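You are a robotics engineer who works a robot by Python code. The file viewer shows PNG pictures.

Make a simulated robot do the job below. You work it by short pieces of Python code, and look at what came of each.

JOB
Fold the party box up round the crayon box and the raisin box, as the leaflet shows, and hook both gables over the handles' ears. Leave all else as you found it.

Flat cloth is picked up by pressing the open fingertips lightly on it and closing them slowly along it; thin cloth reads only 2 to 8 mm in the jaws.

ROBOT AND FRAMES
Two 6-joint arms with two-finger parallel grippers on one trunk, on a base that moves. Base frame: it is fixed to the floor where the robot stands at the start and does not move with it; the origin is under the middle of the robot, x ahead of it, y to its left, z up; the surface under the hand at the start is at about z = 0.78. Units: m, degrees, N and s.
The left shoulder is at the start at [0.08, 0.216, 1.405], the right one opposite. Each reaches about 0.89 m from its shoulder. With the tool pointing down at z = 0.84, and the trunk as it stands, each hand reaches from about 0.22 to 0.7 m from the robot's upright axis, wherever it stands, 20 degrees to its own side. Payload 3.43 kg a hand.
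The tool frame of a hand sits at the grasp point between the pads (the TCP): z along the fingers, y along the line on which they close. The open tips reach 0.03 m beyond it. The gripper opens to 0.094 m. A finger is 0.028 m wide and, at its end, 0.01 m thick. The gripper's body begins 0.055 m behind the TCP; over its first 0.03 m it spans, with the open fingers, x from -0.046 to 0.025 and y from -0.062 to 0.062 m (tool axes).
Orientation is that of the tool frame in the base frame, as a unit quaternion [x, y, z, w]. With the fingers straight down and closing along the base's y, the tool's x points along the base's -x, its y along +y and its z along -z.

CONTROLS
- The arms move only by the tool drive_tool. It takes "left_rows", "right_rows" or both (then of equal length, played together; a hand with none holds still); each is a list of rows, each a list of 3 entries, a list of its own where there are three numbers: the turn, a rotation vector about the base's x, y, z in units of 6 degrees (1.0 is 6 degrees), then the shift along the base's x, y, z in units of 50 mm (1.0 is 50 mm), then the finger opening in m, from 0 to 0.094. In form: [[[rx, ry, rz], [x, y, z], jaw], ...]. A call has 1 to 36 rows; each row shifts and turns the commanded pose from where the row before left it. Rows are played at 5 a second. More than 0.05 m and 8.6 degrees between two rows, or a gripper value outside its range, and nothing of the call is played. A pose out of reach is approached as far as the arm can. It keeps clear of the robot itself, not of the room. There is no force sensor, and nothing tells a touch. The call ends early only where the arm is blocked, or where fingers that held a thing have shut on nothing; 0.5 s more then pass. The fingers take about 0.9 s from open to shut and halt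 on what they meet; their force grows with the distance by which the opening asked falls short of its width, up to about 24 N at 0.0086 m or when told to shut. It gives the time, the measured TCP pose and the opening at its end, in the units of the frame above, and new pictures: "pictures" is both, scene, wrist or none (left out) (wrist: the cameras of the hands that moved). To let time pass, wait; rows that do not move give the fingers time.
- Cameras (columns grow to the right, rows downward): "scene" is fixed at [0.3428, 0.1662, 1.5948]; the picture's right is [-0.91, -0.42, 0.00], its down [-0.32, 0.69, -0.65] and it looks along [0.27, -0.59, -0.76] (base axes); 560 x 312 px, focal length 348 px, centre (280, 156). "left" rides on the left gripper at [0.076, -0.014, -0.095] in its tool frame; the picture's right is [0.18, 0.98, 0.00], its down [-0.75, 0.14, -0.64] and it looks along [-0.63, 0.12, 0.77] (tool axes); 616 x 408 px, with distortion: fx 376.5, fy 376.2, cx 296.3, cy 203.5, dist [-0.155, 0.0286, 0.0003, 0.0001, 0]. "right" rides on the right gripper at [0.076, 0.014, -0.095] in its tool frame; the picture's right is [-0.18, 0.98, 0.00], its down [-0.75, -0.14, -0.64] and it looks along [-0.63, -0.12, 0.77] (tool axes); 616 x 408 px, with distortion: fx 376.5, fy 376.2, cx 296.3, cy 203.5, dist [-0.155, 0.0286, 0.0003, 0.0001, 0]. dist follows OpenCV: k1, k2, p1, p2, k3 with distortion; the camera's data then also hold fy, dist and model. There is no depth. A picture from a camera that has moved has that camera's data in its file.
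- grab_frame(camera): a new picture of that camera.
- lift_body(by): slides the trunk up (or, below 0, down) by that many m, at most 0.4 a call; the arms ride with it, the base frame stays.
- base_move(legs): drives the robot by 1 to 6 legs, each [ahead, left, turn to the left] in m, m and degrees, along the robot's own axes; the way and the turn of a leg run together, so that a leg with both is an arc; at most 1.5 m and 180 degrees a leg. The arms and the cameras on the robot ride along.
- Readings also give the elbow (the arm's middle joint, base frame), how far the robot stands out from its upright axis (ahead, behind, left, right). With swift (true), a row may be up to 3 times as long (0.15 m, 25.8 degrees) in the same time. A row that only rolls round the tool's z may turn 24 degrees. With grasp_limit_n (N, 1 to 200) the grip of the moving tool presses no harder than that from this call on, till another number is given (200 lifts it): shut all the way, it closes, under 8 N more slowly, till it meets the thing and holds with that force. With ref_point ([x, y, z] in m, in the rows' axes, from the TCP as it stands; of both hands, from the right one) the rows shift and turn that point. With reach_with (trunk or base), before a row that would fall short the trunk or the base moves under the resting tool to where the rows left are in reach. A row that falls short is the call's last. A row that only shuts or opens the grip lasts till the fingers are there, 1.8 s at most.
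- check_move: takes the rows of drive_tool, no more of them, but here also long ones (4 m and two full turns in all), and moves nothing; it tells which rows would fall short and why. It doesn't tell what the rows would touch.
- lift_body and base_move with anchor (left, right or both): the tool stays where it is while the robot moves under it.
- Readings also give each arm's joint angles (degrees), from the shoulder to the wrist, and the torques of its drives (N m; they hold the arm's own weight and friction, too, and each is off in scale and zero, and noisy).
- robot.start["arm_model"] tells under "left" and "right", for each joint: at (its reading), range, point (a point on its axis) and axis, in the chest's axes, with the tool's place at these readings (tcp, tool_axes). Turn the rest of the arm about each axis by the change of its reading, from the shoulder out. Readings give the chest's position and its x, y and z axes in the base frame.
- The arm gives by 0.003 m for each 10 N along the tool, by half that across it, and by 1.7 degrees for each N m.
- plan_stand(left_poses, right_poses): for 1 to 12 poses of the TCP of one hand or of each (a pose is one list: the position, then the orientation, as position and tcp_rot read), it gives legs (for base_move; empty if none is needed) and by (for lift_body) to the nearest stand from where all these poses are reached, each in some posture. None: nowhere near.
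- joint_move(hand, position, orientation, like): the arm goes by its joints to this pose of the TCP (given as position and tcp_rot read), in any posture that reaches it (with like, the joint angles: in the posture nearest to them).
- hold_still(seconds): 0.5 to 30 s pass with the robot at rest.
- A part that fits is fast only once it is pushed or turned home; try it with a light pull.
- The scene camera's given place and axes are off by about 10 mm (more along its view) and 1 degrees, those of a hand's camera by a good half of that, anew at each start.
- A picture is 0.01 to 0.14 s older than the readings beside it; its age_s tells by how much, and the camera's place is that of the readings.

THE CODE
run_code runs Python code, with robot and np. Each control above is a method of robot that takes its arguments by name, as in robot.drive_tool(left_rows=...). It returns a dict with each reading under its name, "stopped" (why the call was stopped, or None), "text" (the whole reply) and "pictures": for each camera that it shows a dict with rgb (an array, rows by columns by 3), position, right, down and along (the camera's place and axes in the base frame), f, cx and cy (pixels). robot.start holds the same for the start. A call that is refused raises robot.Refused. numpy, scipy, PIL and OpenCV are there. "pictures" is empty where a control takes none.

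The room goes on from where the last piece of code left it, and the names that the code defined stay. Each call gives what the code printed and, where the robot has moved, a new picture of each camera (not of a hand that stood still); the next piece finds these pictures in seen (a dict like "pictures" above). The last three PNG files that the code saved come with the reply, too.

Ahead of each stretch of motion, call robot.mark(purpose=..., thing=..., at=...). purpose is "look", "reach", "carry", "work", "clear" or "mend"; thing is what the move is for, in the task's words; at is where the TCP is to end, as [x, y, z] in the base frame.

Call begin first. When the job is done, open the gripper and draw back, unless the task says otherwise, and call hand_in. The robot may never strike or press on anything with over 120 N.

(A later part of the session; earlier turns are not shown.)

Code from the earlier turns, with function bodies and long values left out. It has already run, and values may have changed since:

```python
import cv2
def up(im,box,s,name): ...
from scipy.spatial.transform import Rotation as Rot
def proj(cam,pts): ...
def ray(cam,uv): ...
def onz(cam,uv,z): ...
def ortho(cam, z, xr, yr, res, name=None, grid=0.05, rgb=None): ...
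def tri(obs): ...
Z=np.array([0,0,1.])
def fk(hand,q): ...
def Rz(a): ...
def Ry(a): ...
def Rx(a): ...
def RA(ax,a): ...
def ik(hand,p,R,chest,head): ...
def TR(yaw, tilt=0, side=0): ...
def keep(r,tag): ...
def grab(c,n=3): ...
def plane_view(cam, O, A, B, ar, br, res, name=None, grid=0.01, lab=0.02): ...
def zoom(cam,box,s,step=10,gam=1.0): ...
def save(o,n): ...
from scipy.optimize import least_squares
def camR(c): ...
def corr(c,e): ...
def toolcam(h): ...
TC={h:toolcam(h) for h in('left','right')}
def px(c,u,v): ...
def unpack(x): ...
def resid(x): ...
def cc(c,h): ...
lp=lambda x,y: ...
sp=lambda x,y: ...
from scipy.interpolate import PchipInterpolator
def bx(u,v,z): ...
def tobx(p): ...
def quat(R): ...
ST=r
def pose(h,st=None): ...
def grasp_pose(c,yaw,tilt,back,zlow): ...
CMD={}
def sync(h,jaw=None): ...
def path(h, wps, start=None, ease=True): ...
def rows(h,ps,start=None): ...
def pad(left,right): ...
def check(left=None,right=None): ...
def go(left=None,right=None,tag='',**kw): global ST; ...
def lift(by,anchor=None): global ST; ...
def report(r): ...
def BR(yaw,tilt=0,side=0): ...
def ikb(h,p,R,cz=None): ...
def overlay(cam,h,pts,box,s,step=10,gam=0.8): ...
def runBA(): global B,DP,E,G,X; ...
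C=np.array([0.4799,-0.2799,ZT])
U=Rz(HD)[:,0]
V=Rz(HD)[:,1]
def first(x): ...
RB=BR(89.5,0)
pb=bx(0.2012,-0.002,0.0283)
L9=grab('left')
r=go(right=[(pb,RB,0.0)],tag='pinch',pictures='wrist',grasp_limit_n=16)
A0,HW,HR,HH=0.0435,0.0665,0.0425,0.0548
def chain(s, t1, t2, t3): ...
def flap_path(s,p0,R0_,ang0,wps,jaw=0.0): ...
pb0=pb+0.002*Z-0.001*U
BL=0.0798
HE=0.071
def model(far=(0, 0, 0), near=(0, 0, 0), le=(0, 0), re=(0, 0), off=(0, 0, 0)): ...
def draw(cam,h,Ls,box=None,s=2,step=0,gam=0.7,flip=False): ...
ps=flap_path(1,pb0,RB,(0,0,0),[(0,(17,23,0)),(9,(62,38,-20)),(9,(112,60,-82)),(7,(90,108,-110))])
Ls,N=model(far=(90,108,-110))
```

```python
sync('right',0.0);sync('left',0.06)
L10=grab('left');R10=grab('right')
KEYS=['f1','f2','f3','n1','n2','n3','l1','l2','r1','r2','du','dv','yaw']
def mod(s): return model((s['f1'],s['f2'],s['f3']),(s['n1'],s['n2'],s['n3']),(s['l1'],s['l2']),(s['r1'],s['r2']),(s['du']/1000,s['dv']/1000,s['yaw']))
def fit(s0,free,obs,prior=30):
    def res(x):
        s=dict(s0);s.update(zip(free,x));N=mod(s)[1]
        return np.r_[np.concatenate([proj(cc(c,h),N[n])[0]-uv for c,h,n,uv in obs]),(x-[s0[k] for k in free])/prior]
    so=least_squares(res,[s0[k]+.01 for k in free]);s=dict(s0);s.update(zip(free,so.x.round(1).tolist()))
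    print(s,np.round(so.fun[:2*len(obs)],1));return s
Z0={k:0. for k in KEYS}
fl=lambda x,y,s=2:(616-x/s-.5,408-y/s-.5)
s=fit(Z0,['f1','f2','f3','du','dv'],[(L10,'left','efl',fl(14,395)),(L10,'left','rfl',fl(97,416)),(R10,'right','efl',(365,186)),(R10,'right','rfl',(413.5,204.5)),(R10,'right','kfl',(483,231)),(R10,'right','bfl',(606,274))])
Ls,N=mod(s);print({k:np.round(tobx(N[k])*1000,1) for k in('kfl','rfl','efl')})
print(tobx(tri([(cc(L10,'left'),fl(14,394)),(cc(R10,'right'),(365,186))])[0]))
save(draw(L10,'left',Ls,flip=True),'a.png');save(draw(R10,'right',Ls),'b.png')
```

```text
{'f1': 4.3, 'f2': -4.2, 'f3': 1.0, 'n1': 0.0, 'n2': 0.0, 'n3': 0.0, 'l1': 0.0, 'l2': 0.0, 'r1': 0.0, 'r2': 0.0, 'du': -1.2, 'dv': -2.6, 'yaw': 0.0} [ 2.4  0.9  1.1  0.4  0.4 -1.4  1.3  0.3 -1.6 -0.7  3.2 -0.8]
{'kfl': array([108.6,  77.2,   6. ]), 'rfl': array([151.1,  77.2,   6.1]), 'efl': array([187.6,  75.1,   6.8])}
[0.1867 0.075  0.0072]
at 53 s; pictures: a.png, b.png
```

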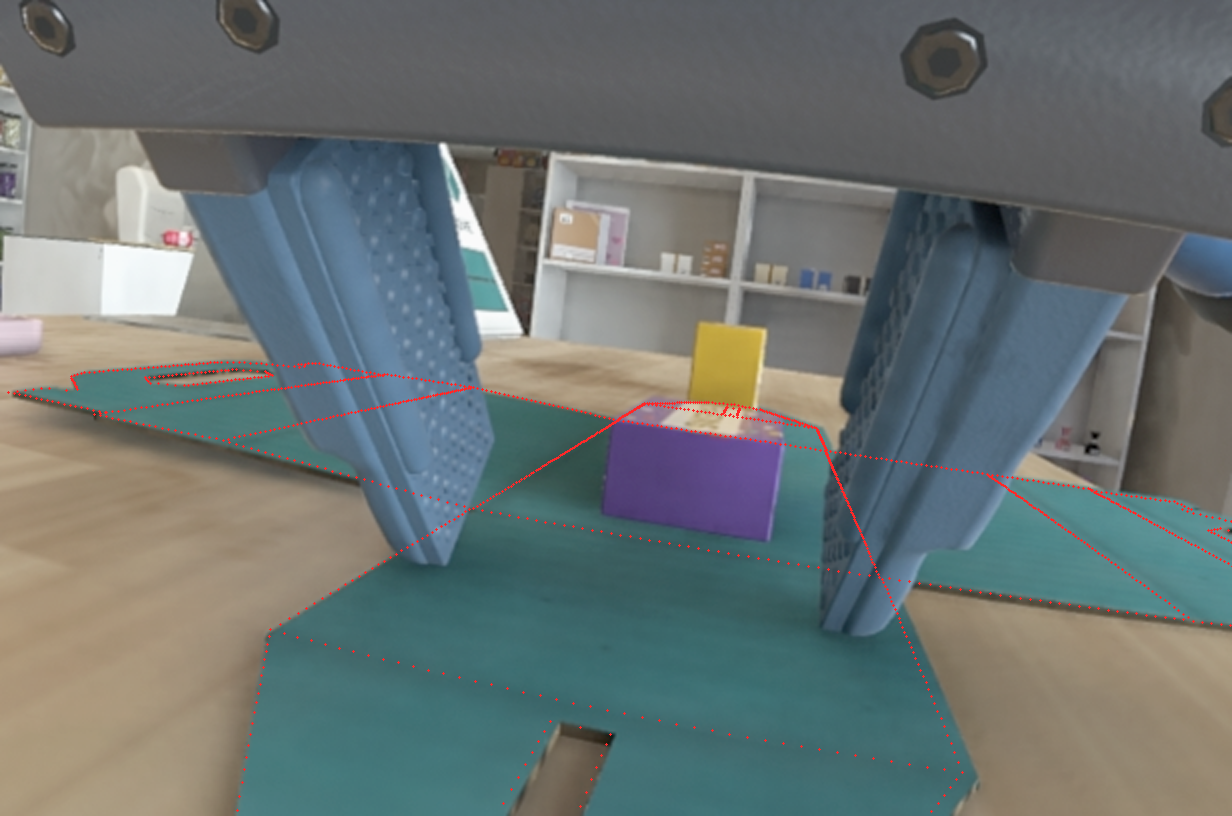

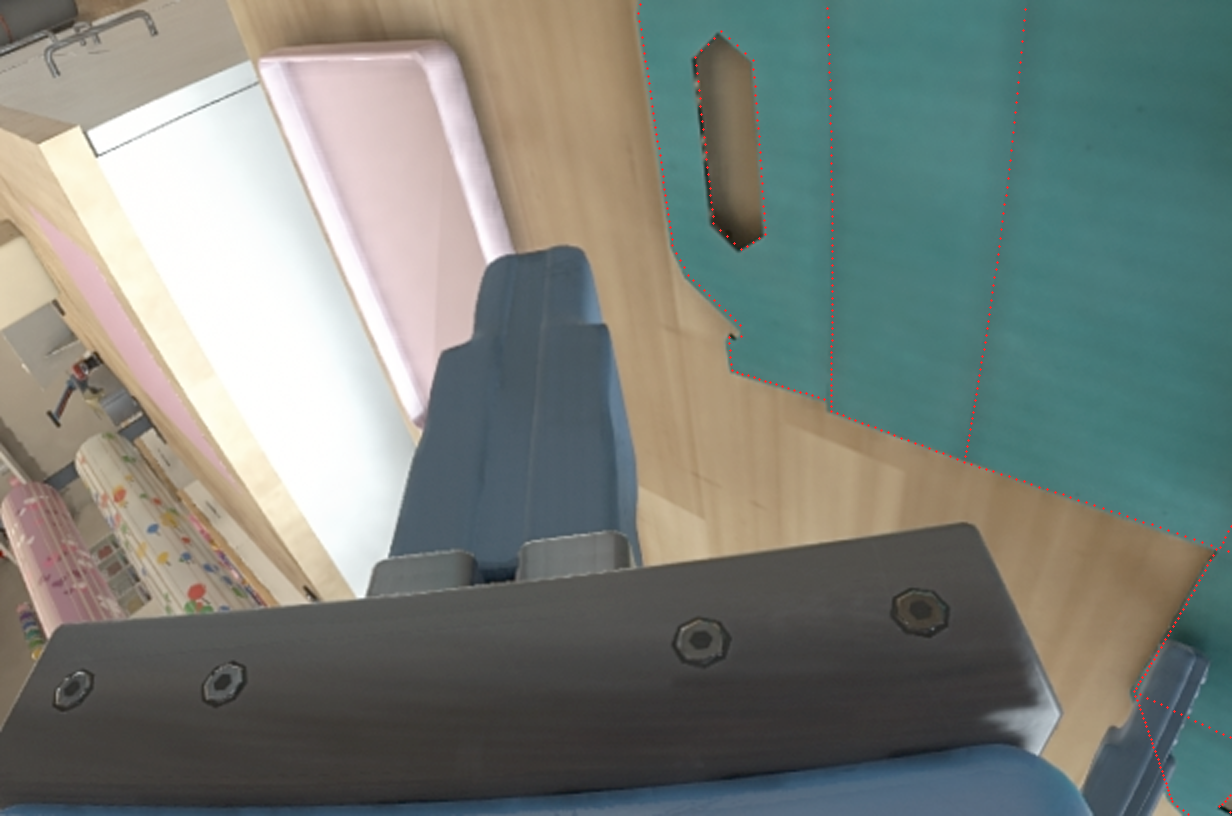

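```python
def campose(h,c):
    R=camR(c)@camR(TC[h]).T;return c['position']-R@TC[h]['position'],R
def fused(h,c):
    p,R=pose(h);p2,R2=campose(h,c);return (p+p2)/2,Rot.from_matrix([R,R2]).mean().as_matrix()
CMD['left']=fused('left',L10)+(0.06,);CMD['right']=fused('right',R10)+(0.0,)
print(tobx(CMD['left'][0]),tobx(CMD['right'][0]))
RB=BR(90,0);pb=bx(0.1985,-0.002,0.0305)
robot.mark(purpose='mend',thing="party box's far handle",at=pb.tolist())
go(left=path('left',[(3,CMD['left'][0]-0.0035*Z,None,0.06)]),right=path('right',[(9,pb+0.026*Z,RB,0.025),(3,pb+0.011*Z,RB,0.025)]),tag='bar3',pictures='wrist')
R9=grab('right');L9=grab('left')
plane_view(cc(R9,'right'),C+0.007*Z,U,V,(0.15,0.24),(-0.07,0.09),0.00015,'a.png')
save(zoom(L9,(430,140,616,300),6,0,0.7),'c.png')
```

```text
[0.001  0.1253 0.0342] [ 0.147  -0.0012  0.1093]
t 56.1 stopped None chest [0.0234, -0.1178, 1.2226] []
left box [  1.4 126.   34.6] err [0.4 0.8 3.9] [-0.2  0.1 -0.1] jaw 0.0604 [8.9, 9.7, 0.0, 103.7, 46.3, -111.1, -78.0] [0.42, 7.94, -0.57, 4.13, -0.77, 0.31, -0.23]
right box [198.8  -1.2  42.3] err [0.3 0.8 0.8] [0.2 0.1 0.3] jaw 0.025 [-20.8, 59.0, 0.0, 30.1, 0.1, -89.1, -69.8] [0.13, 22.39, -0.05, 6.71, -0.05, -0.04, -0.16]
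at 56 s; pictures: scene, right, a.png, c.png
```

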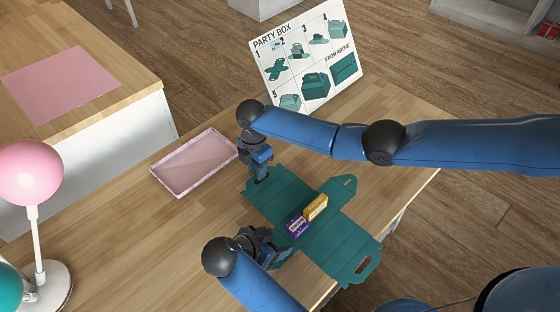

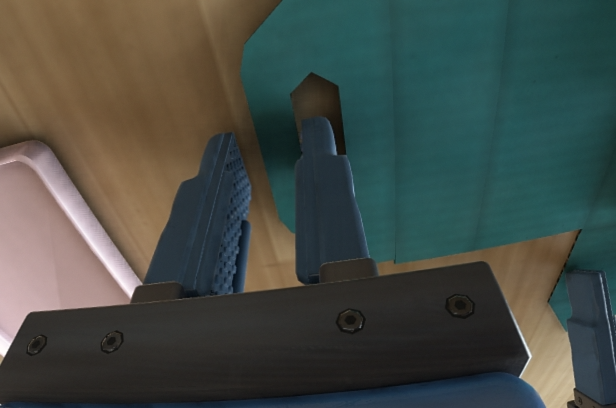

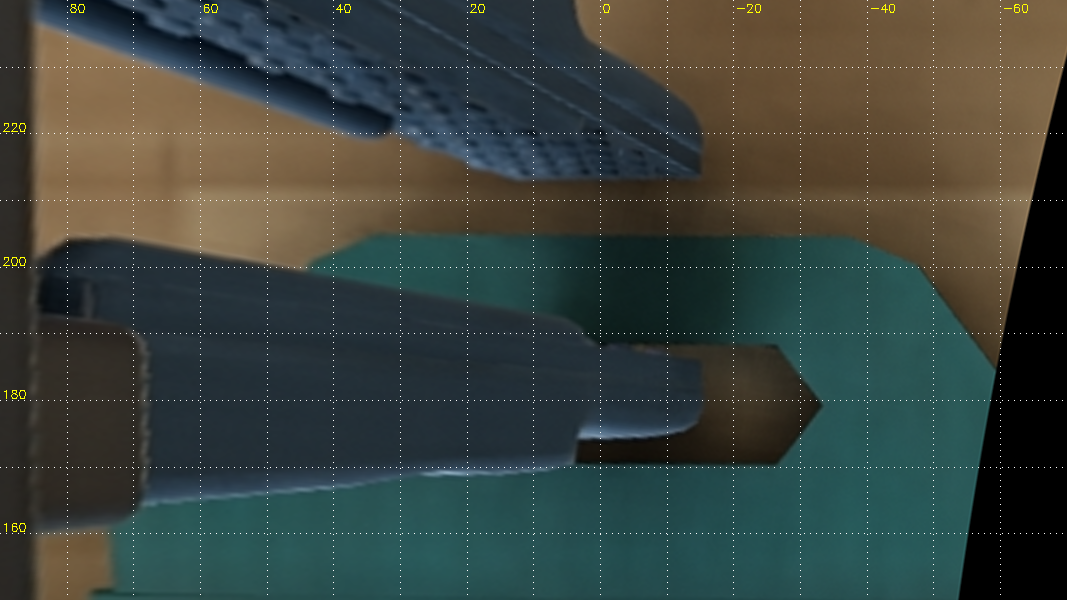

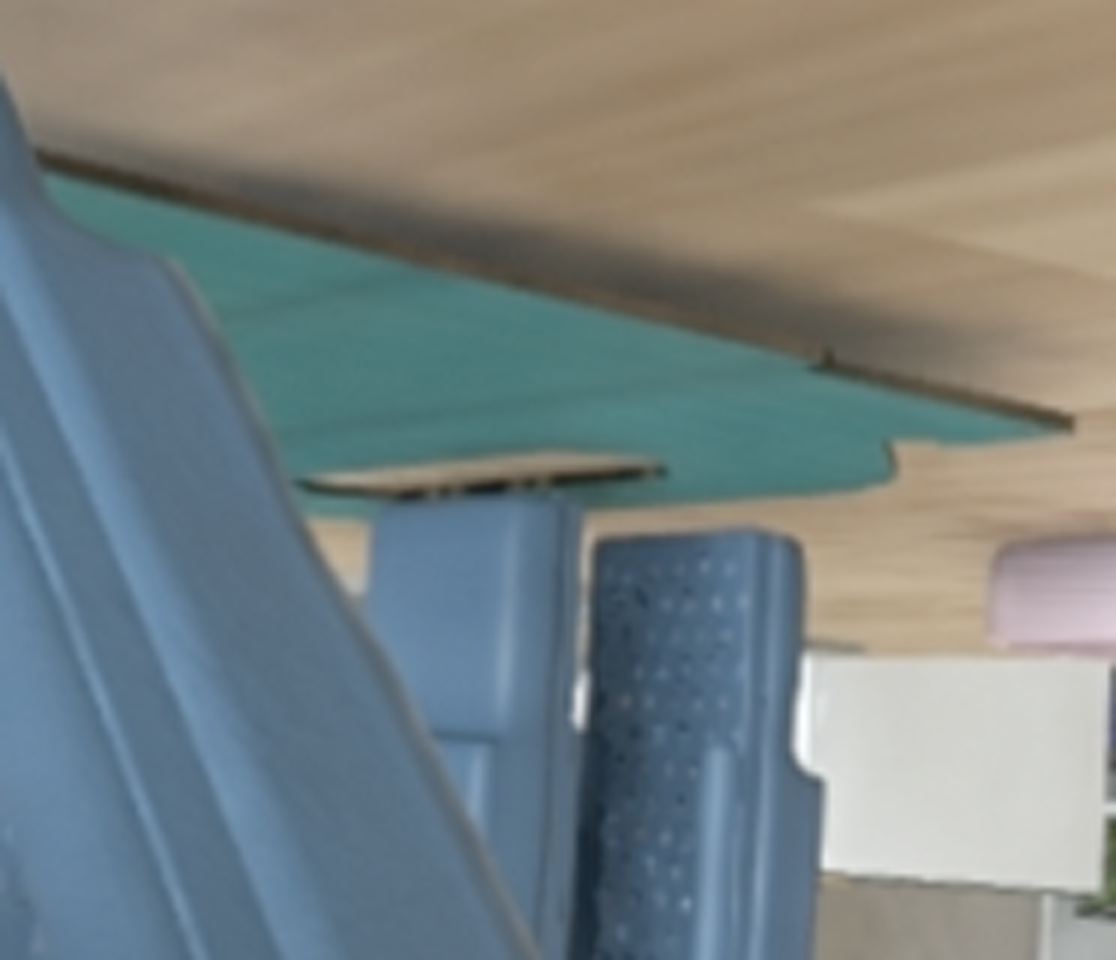

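```python
pb=bx(0.197,-0.002,0.0298)
C=bx(-0.0015,-0.002,0.001);ZT=C[2]
r=go(right=path('right',[(3,pb,RB,0.025)]),tag='bar4',pictures='wrist')
r=go(right=[(pb,RB,0.0)],tag='pinch2',pictures='wrist',grasp_limit_n=18)
L9=grab('left',1);save(zoom(L9,(430,140,616,300),6,0,0.7),'c.png')
```

```text
t 57.1 stopped None chest [0.0231, -0.1177, 1.2226] []
left box [  2.8 126.9  33.9] err [ 0.3 -0.4  4.2] [-0.2 -0.1 -0. ] jaw 0.0604 [8.9, 9.7, 0.0, 103.7, 46.3, -111.1, -78.1] [0.42, 8.22, -0.48, 4.32, -0.71, 0.09, -0.17]
right box [199.   -0.3  28.6] err [ 0.5 -0.3 -0.2] [ 0.2 -0.   0.2] jaw 0.025 [-20.8, 58.9, 0.0, 28.3, 0.1, -87.3, -69.8] [-0.33, 21.36, -0.2, 6.32, -0.18, -0.08, -0.13]
t 58.2 stopped None chest [0.0229, -0.1177, 1.2225] []
left box [  3.  126.9  33.9] err [ 0.4 -0.4  4.2] [-0.2 -0.1 -0. ] jaw 0.0604 [8.9, 9.7, 0.0, 103.7, 46.3, -111.0, -78.1] [0.31, 7.63, -0.55, 4.27, -0.63, 0.02, -0.23]
right box [198.3  -1.   30. ] err [-0.2 -1.   1.2] [ 0.   0.2 -0.1] jaw 0.0151 [-20.8, 58.5, 0.0, 29.2, 0.0, -87.7, -69.6] [0.77, 22.16, 0.48, 6.67, -0.16, 0.58, -0.09]
at 58 s; pictures: scene, right, c.png
```

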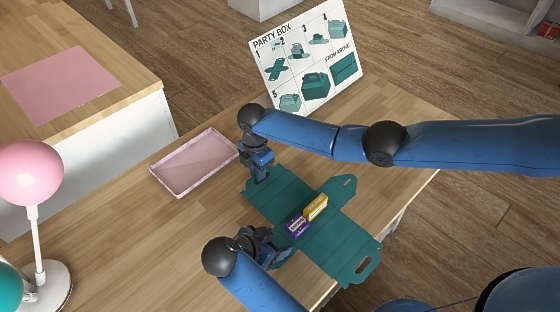

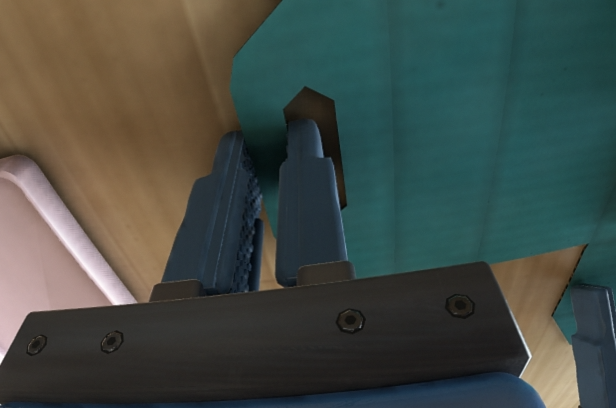

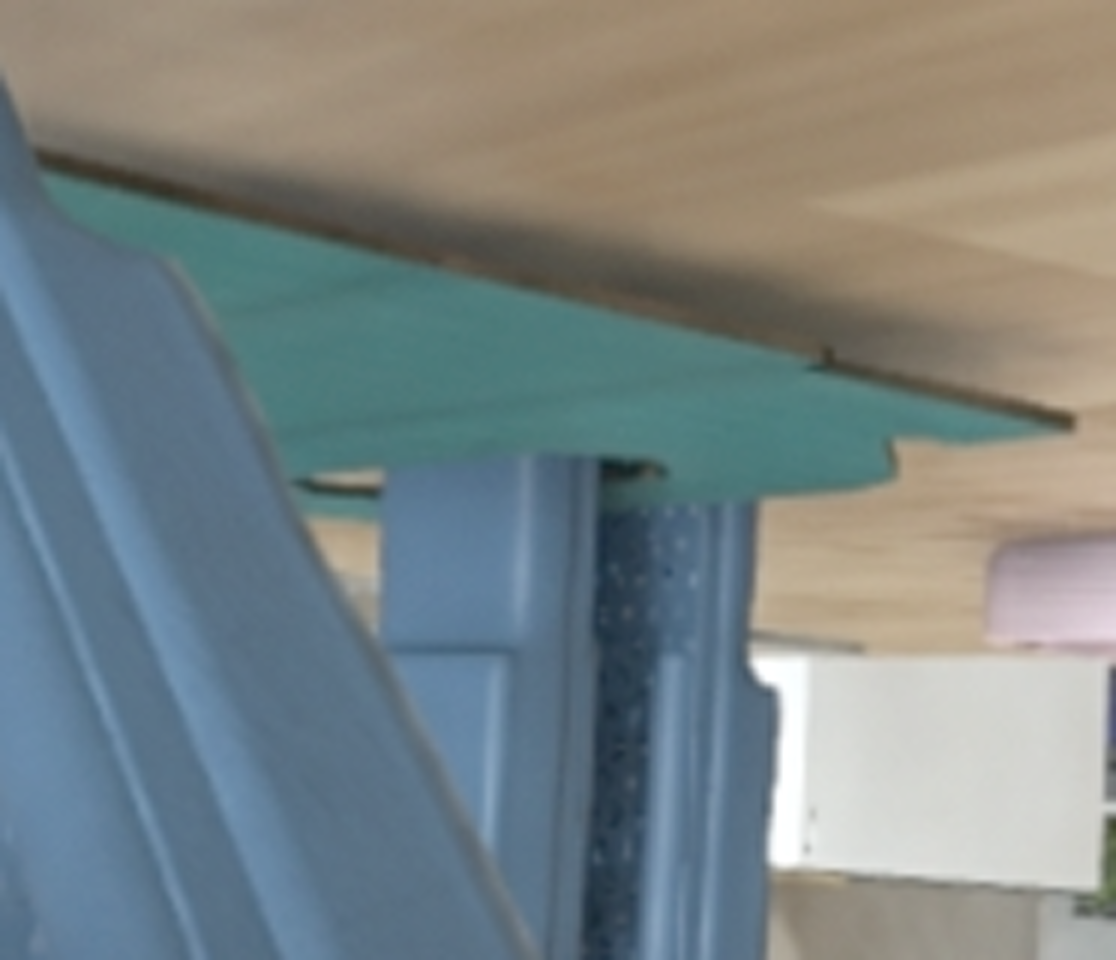

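```python
ps=flap_path(1,pb,RB,(1.7,0,0),[(0,(1.7,0,0)),(4,(9,14,-2)),(8,(55,36,-22)),(10,(119,55,-85)),(7,(88,111,-110)),(3,(90,90,-90))])
check(right=ps)
robot.mark(purpose='work',thing="party box's far wall, roof and handle",at=ps[-1][0].tolist())
go(right=ps,tag='far3',pictures='wrist')
Ls,N=model(far=(90,90,-90))
save(draw(grab('left',1),'left',Ls,flip=True),'a.png');save(draw(ST['pictures']['right'],'right',Ls),'b.png')
```

```text
right_rows 32 max deg 6.5 mm 20
every row is in reach
t 64.9 stopped None chest [0.0234, -0.1176, 1.2225] []
left box [  3.  127.1  33.9] err [ 0.5 -0.2  4.2] [-0.2 -0.1 -0.1] jaw 0.0604 [8.9, 9.7, 0.0, 103.7, 46.3, -111.1, -78.1] [0.33, 8.17, -0.67, 3.98, -0.73, 0.24, -0.21]
right box [-22.8   0.5 112.7] err [-0.6  0.5 -1.6] [0.2 0.7 0.3] jaw 0.0019 [-51.9, -10.8, 0.0, 115.0, -76.0, -53.4, -19.7] [0.12, 5.54, 0.26, 8.19, -1.61, 0.27, -0.2]
at 65 s; pictures: scene, right, a.png, b.png
```

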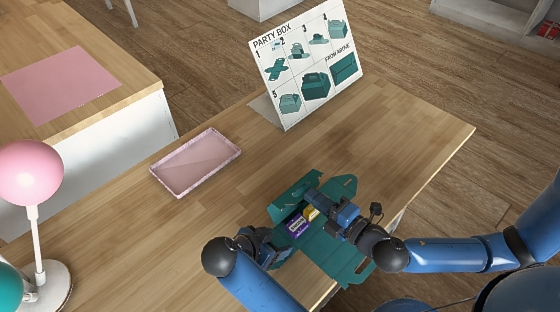

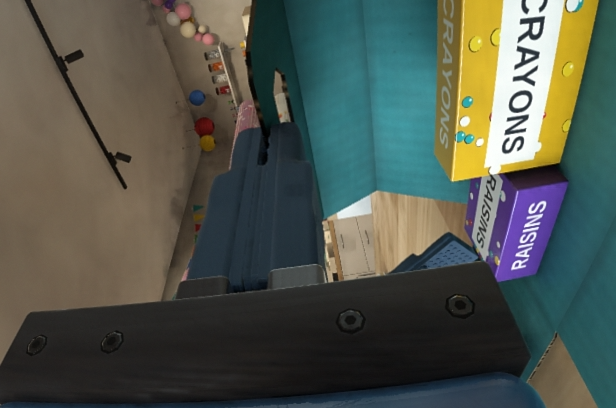

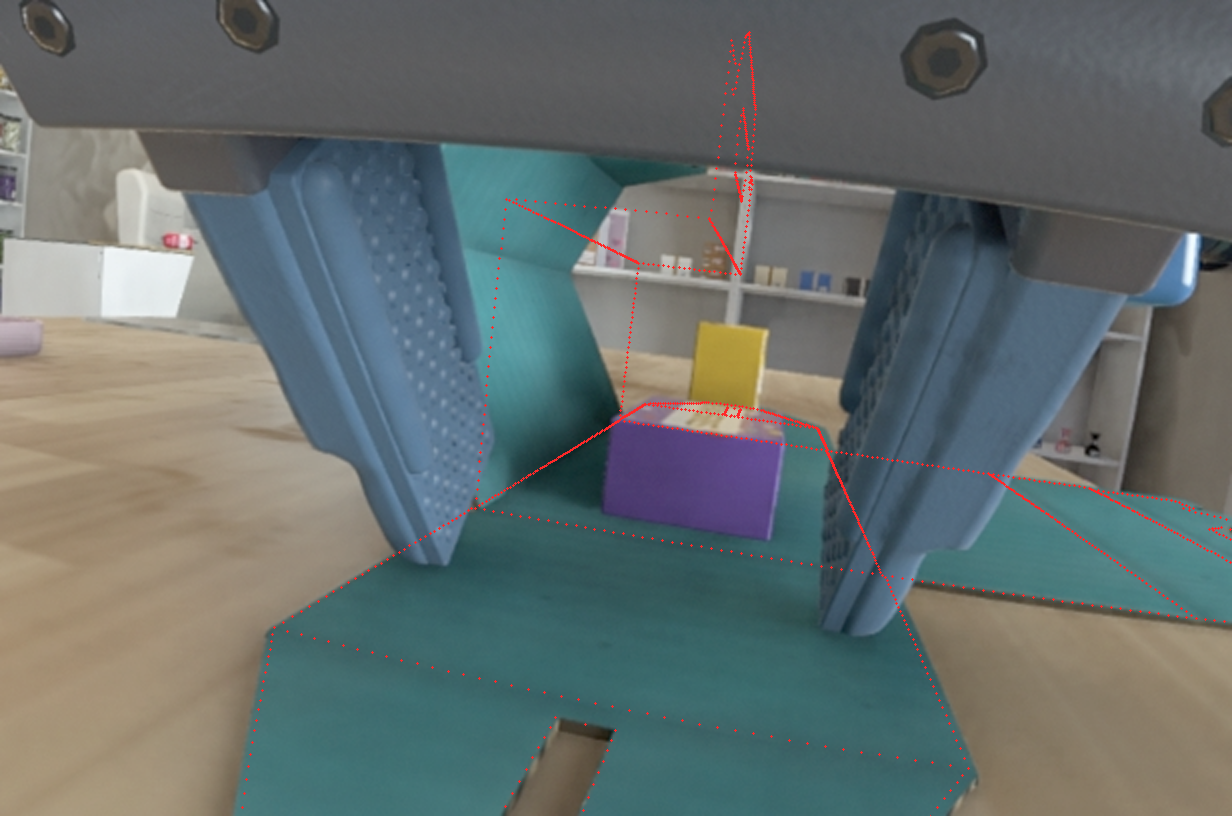

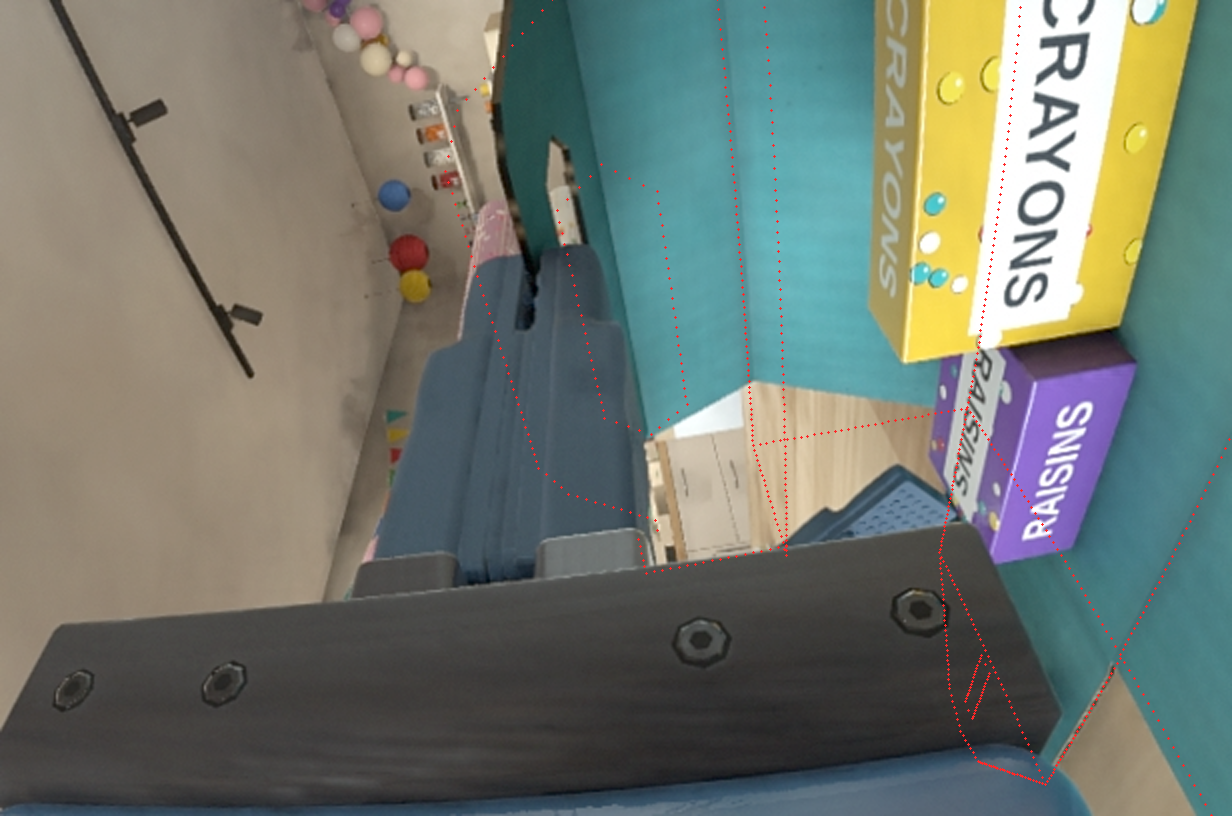

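```python
L11=grab('left',1);R11=grab('right',1);S11=grab('scene',1)
s=fit(dict(Z0,f1=60,f2=55,f3=50),['f1','f2','f3'],[(L11,'left','kfr',fl(571,270)),(L11,'left','rfr',fl(624,184)),(L11,'left','efr',fl(708,174)),(R11,'right','kfl',(375.5,190)),(R11,'right','rfl',(324,217))])
Ls,N=mod(s);p,R=fused('right',R11)
c,Q=chain(1,s['f1'],s['f2'],s['f3']);print('tip in tool',R.T@(c+Q@U*HH-p),'crease',R.T@(c-p))
save(draw(L11,'left',Ls,flip=True),'a.png');save(draw(R11,'right',Ls,(170,0,420,250),4),'b.png');save(draw(S11,'scene',Ls,(230,150,400,300),7),'c.png')
```

```text
{'f1': 63.7, 'f2': 51.9, 'f3': 52.1, 'n1': 0.0, 'n2': 0.0, 'n3': 0.0, 'l1': 0.0, 'l2': 0.0, 'r1': 0.0, 'r2': 0.0, 'du': 0.0, 'dv': 0.0, 'yaw': 0.0} [ 1.  -1.3  1.  -0.8 -0.6  0.1  1.3  0.3 -1.7  1.5]
tip in tool [0.0004 0.0014 0.0236] crease [0.0006 0.0109 0.0776]
at 65 s; pictures: a.png, b.png, c.png
```

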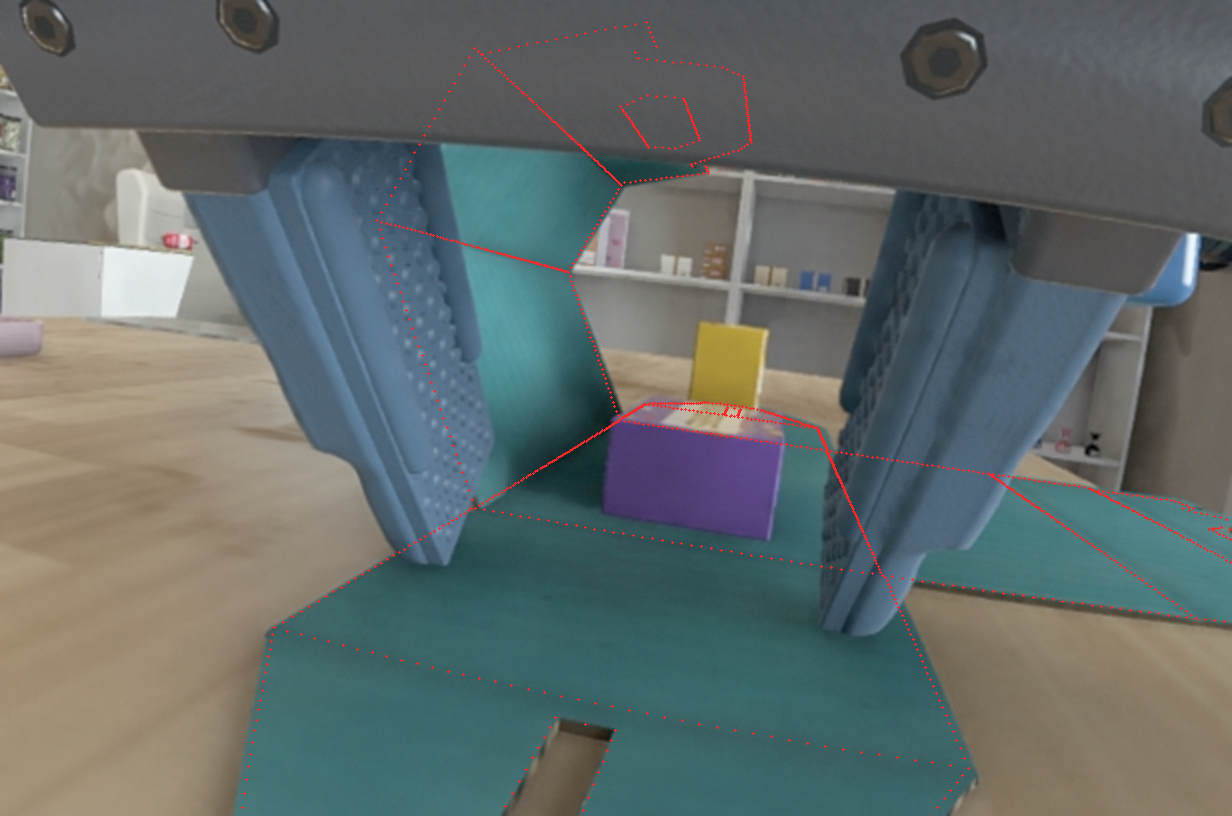

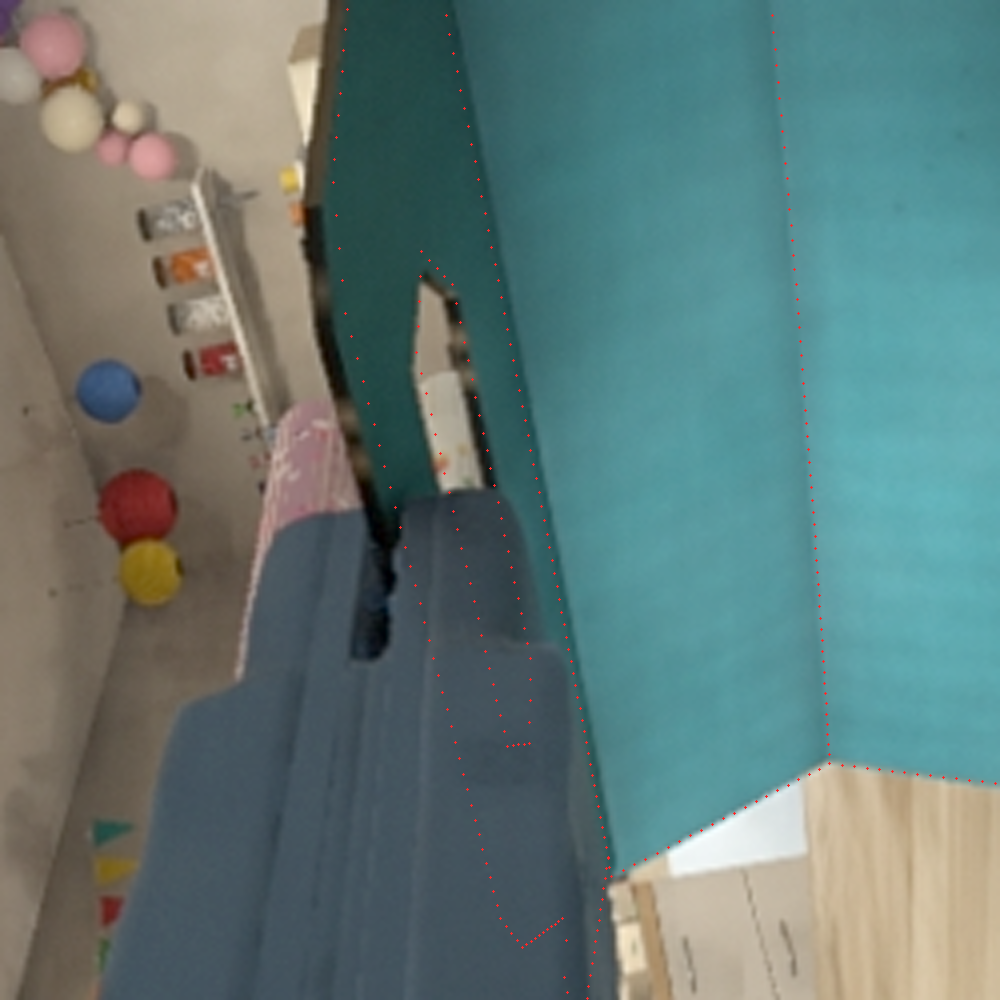

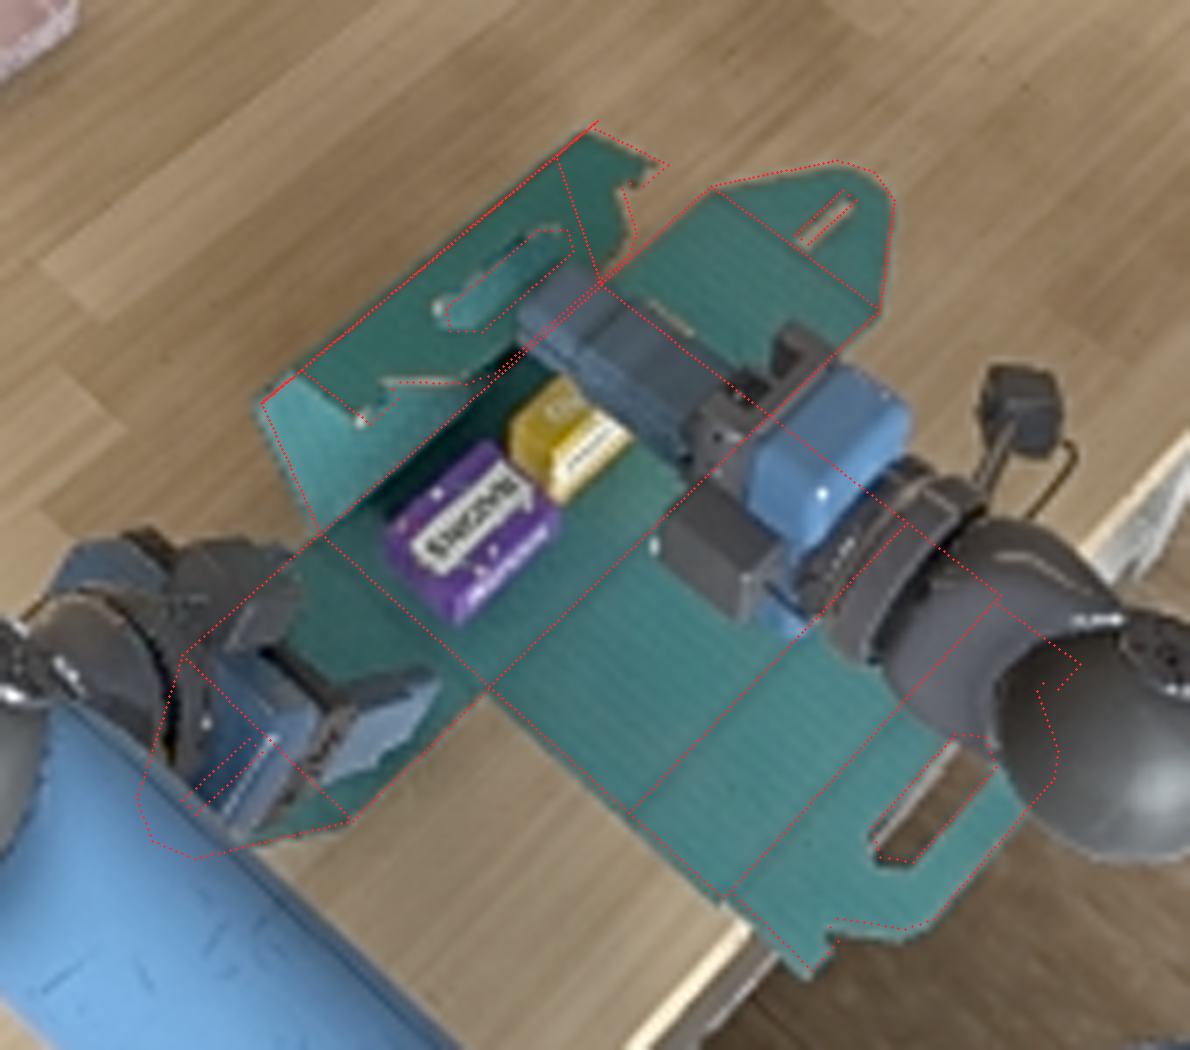

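```python
def face_pose(s,ang,depth,lean=0,v=0.0,head=90):
    # tool gripping the handle flat, fingertips' middle 'depth' below the handle's top edge
    c,Q=chain(s,*ang);Q=Q@RA(V,s*90);R=Q@BR(head,lean)
    return c+Q@Z*(HH-depth)+v*V-0.03*R[:,2],R
for ang,d in(((80,32,5),.006),((80,32,5),.036),((118,55,-85),.036),((88,110,-110),.036)):
    p,R=face_pose(1,ang,d);print(tobx(p),first(ikb('right',p,R,1.40)))
for t in(35,45,55):
  for v in (0,0.02):
    p,R=face_pose(-1,(0,0,0),0.027,t,v);print(t,v,tobx(p),ikb('right',p,R,1.40))
lift(0.178,'both')
```

```text
[0.0034 0.     0.1761] (([-36, 7, 0, 107, -15, -91, -58], True), 'elbow z 1.045')
[ 0.017  -0.      0.1494] (([-35, 8, 0, 101, -15, -86, -58], True), 'elbow z 1.046')
[-0.0282 -0.      0.1137] (([-31, 15, 0, 89, 1, -106, -59], True), 'elbow z 1.059')
[ 0.0071 -0.      0.1031] (([-29, 20, 0, 80, 1, -101, -62], True), 'elbow z 1.071')
35 0 [-0.2049 -0.0172  0.001 ] ([([-71, -19, 0, 60, -137, -58, 64], True), ([-71, -19, 0, 60, 43, 58, -116], True)], 'elbow z 1.046')
35 0.02 [-0.2049  0.0028  0.001 ] ([([-74, -17, 0, 59, -133, -59, 61], True), ([-74, -17, 0, 59, 47, 59, -119], True)], 'elbow z 1.042')
45 0 [-0.2015 -0.0212  0.001 ] ([([-45, -21, 0, 61, 180, -50, 90], False), ([-45, -21, 0, 61, 0, 50, -90], True)], 'elbow z 1.048')
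45 0.02 [-0.2015 -0.0012  0.001 ] ([([-54, -19, 0, 60, -169, -50, 83], False), ([-54, -19, 0, 60, 11, 50, -97], True)], 'elbow z 1.045')
55 0 [-0.1975 -0.0246  0.001 ] ([([-20, -19, 0, 60, 137, -58, 117], True), ([-20, -19, 0, 60, -43, 58, -63], True)], 'elbow z 1.046')
55 0.02 [-0.1975 -0.0046  0.001 ] ([([-31, -18, 0, 59, 148, -53, 110], True), ([-31, -18, 0, 59, -32, 53, -70], True)], 'elbow z 1.044')
t 68.0 stopped None chest [0.0224, -0.1158, 1.4] []
left box [  3.1 127.1  33.8] err [ 0.6 -0.2  4.1] [-0.4  0.1 -0.1] jaw 0.0606 [8.9, 9.5, 0.0, 71.6, 42.5, -87.9, -100.9] [0.95, 8.0, -0.65, 4.2, -1.05, 0.78, -0.12]
right box [-22.8   0.5 112.2] err [-0.6  0.5 -2.1] [0.1 0.4 0.2] jaw 0.0019 [-51.8, -6.5, 0.0, 78.1, -101.6, -52.6, 21.5] [0.93, 5.28, 0.2, 7.09, -0.98, -1.09, -0.3]
at 68 s; pictures: scene
```

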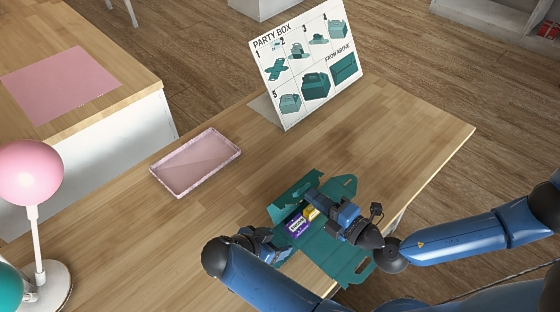

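```python
def tip_pose(s,ang,depth,toolang):
    c,Q=chain(s,*ang);R=RA(V,-s*(toolang-90))@BR(90,0)
    return c+Q@(s*U)*(HH-depth)-0.03*R[:,2],R
def ease(n): t=np.arange(1,n+1)/n;return 3*t*t-2*t**3
a0=np.array([63.7,51.9,52.1]);a1=np.array([74,38,20.])
d0=CMD['right'][0]-tip_pose(1,a0,0.0064,178.3)[0];print(d0)
ps=[]
for e in ease(13):
    p,R=tip_pose(1,a0+(a1-a0)*e,0.0064,178.3+(120-178.3)*e);ps.append((p+d0*(1-e),R,0.0))
check(right=ps)
robot.mark(purpose='mend',thing="party box's far handle (deeper grip)",at=ps[-1][0].tolist())
go(right=ps,tag='far4',pictures='wrist')
Ls,N=model(far=a1)
save(draw(grab('left',1),'left',Ls,flip=True),'a.png');save(draw(ST['pictures']['right'],'right',Ls),'b.png')
```

```text
[ 0.0005 -0.0002  0.0041]
right_rows 13 max deg 6.7 mm 7
every row is in reach
t 70.9 stopped None chest [0.0225, -0.1159, 1.4] []
left box [  3.1 127.   33.8] err [ 0.6 -0.3  4.1] [-0.3  0.1 -0.2] jaw 0.0606 [8.9, 9.5, 0.0, 71.7, 42.5, -87.9, -100.8] [0.71, 8.57, -0.69, 4.46, -0.91, 0.78, -0.15]
right box [ -1.3   0.6 166.4] err [0.2 0.6 0.1] [ 0.4 -0.4  0.1] jaw 0.0014 [-36.9, 4.5, 0.0, 106.9, -16.9, -86.4, -56.2] [0.39, 7.67, -0.19, 6.26, -0.53, -0.31, -0.37]
at 71 s; pictures: scene, right, a.png, b.png
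```

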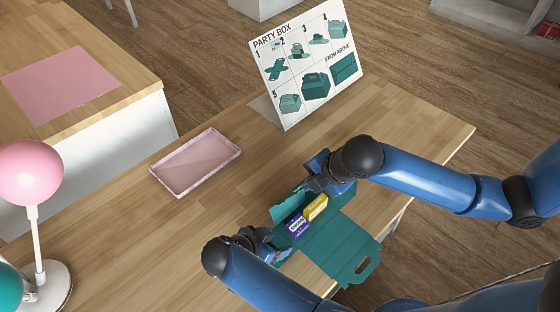

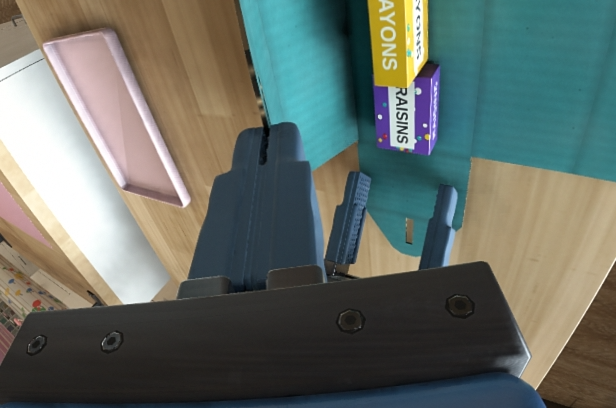

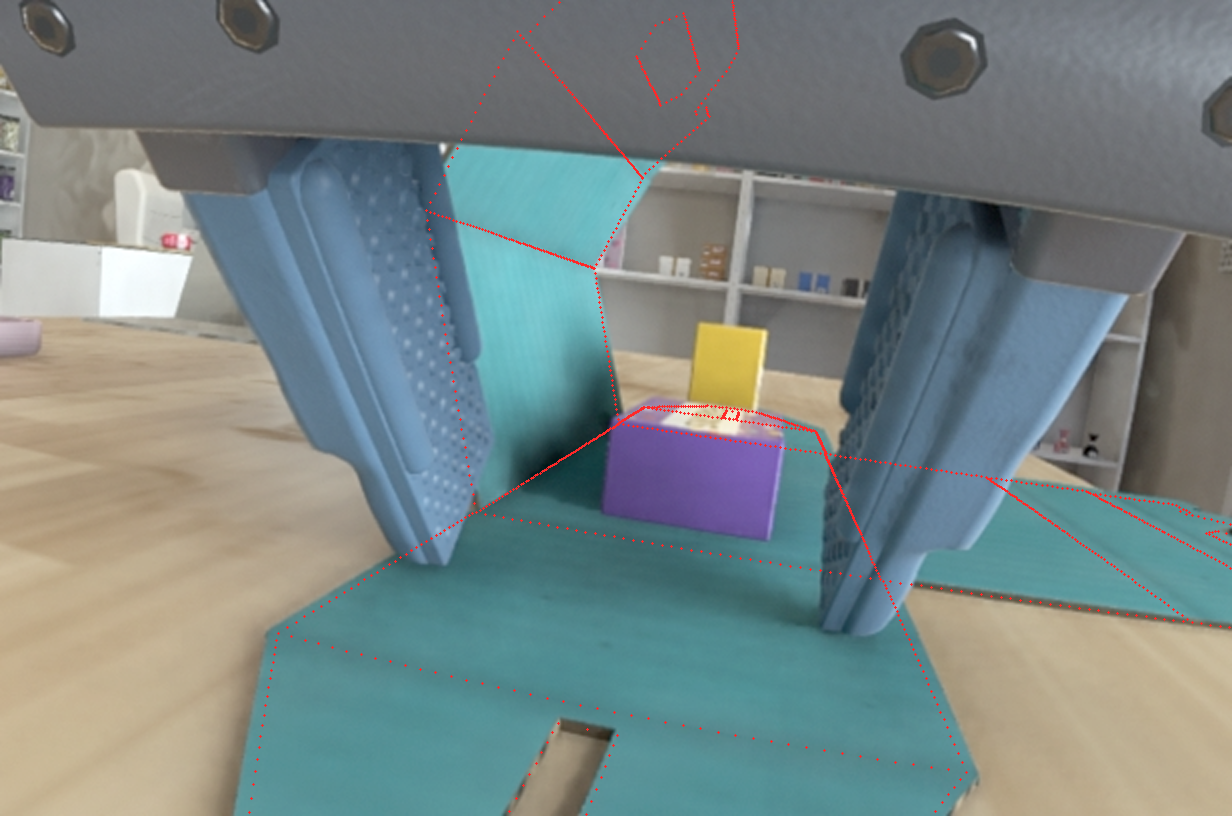

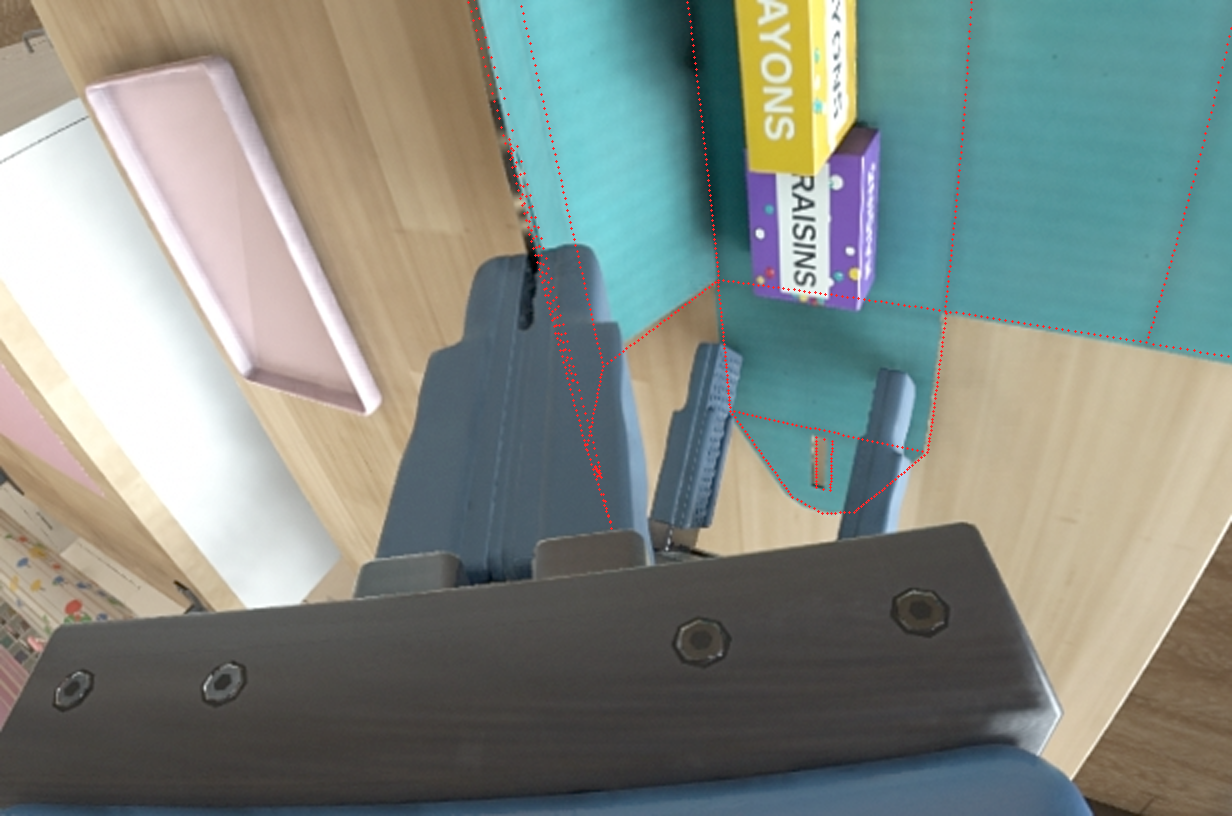

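```python
p1,R1_=tip_pose(1,a1,0.012,124);p2,R2_=tip_pose(1,a1,0.029,134)
go(right=path('right',[(2,p1,R1_,0.0),(2,p1+0.002*R1_[:,2],R1_,0.018),(4,p2,R2_,0.018)]),tag='far5',pictures='wrist')
L12=grab('left',1);R12=grab('right',1)
save(draw(L12,'left',Ls,flip=True),'a.png');save(draw(R12,'right',Ls),'b.png')
```

```text
t 73.4 stopped None chest [0.0224, -0.1163, 1.3999] []
left box [  3.1 127.   33.9] err [ 0.6 -0.3  4.2] [-0.2  0.  -0.2] jaw 0.0606 [8.9, 9.5, 0.0, 71.7, 42.4, -87.9, -100.8] [0.57, 8.49, -0.82, 4.36, -0.78, 0.74, -0.13]
right box [  7.7  -0.5 145.1] err [-0.1 -0.5  0. ] [ 0.2  0.2 -0.1] jaw 0.0176 [-40.1, -0.3, 0.0, 103.3, -28.3, -69.2, -48.2] [-0.48, 8.46, -0.04, 7.67, -0.63, 0.77, -0.14]
at 73 s; pictures: scene, right, a.png, b.png
```

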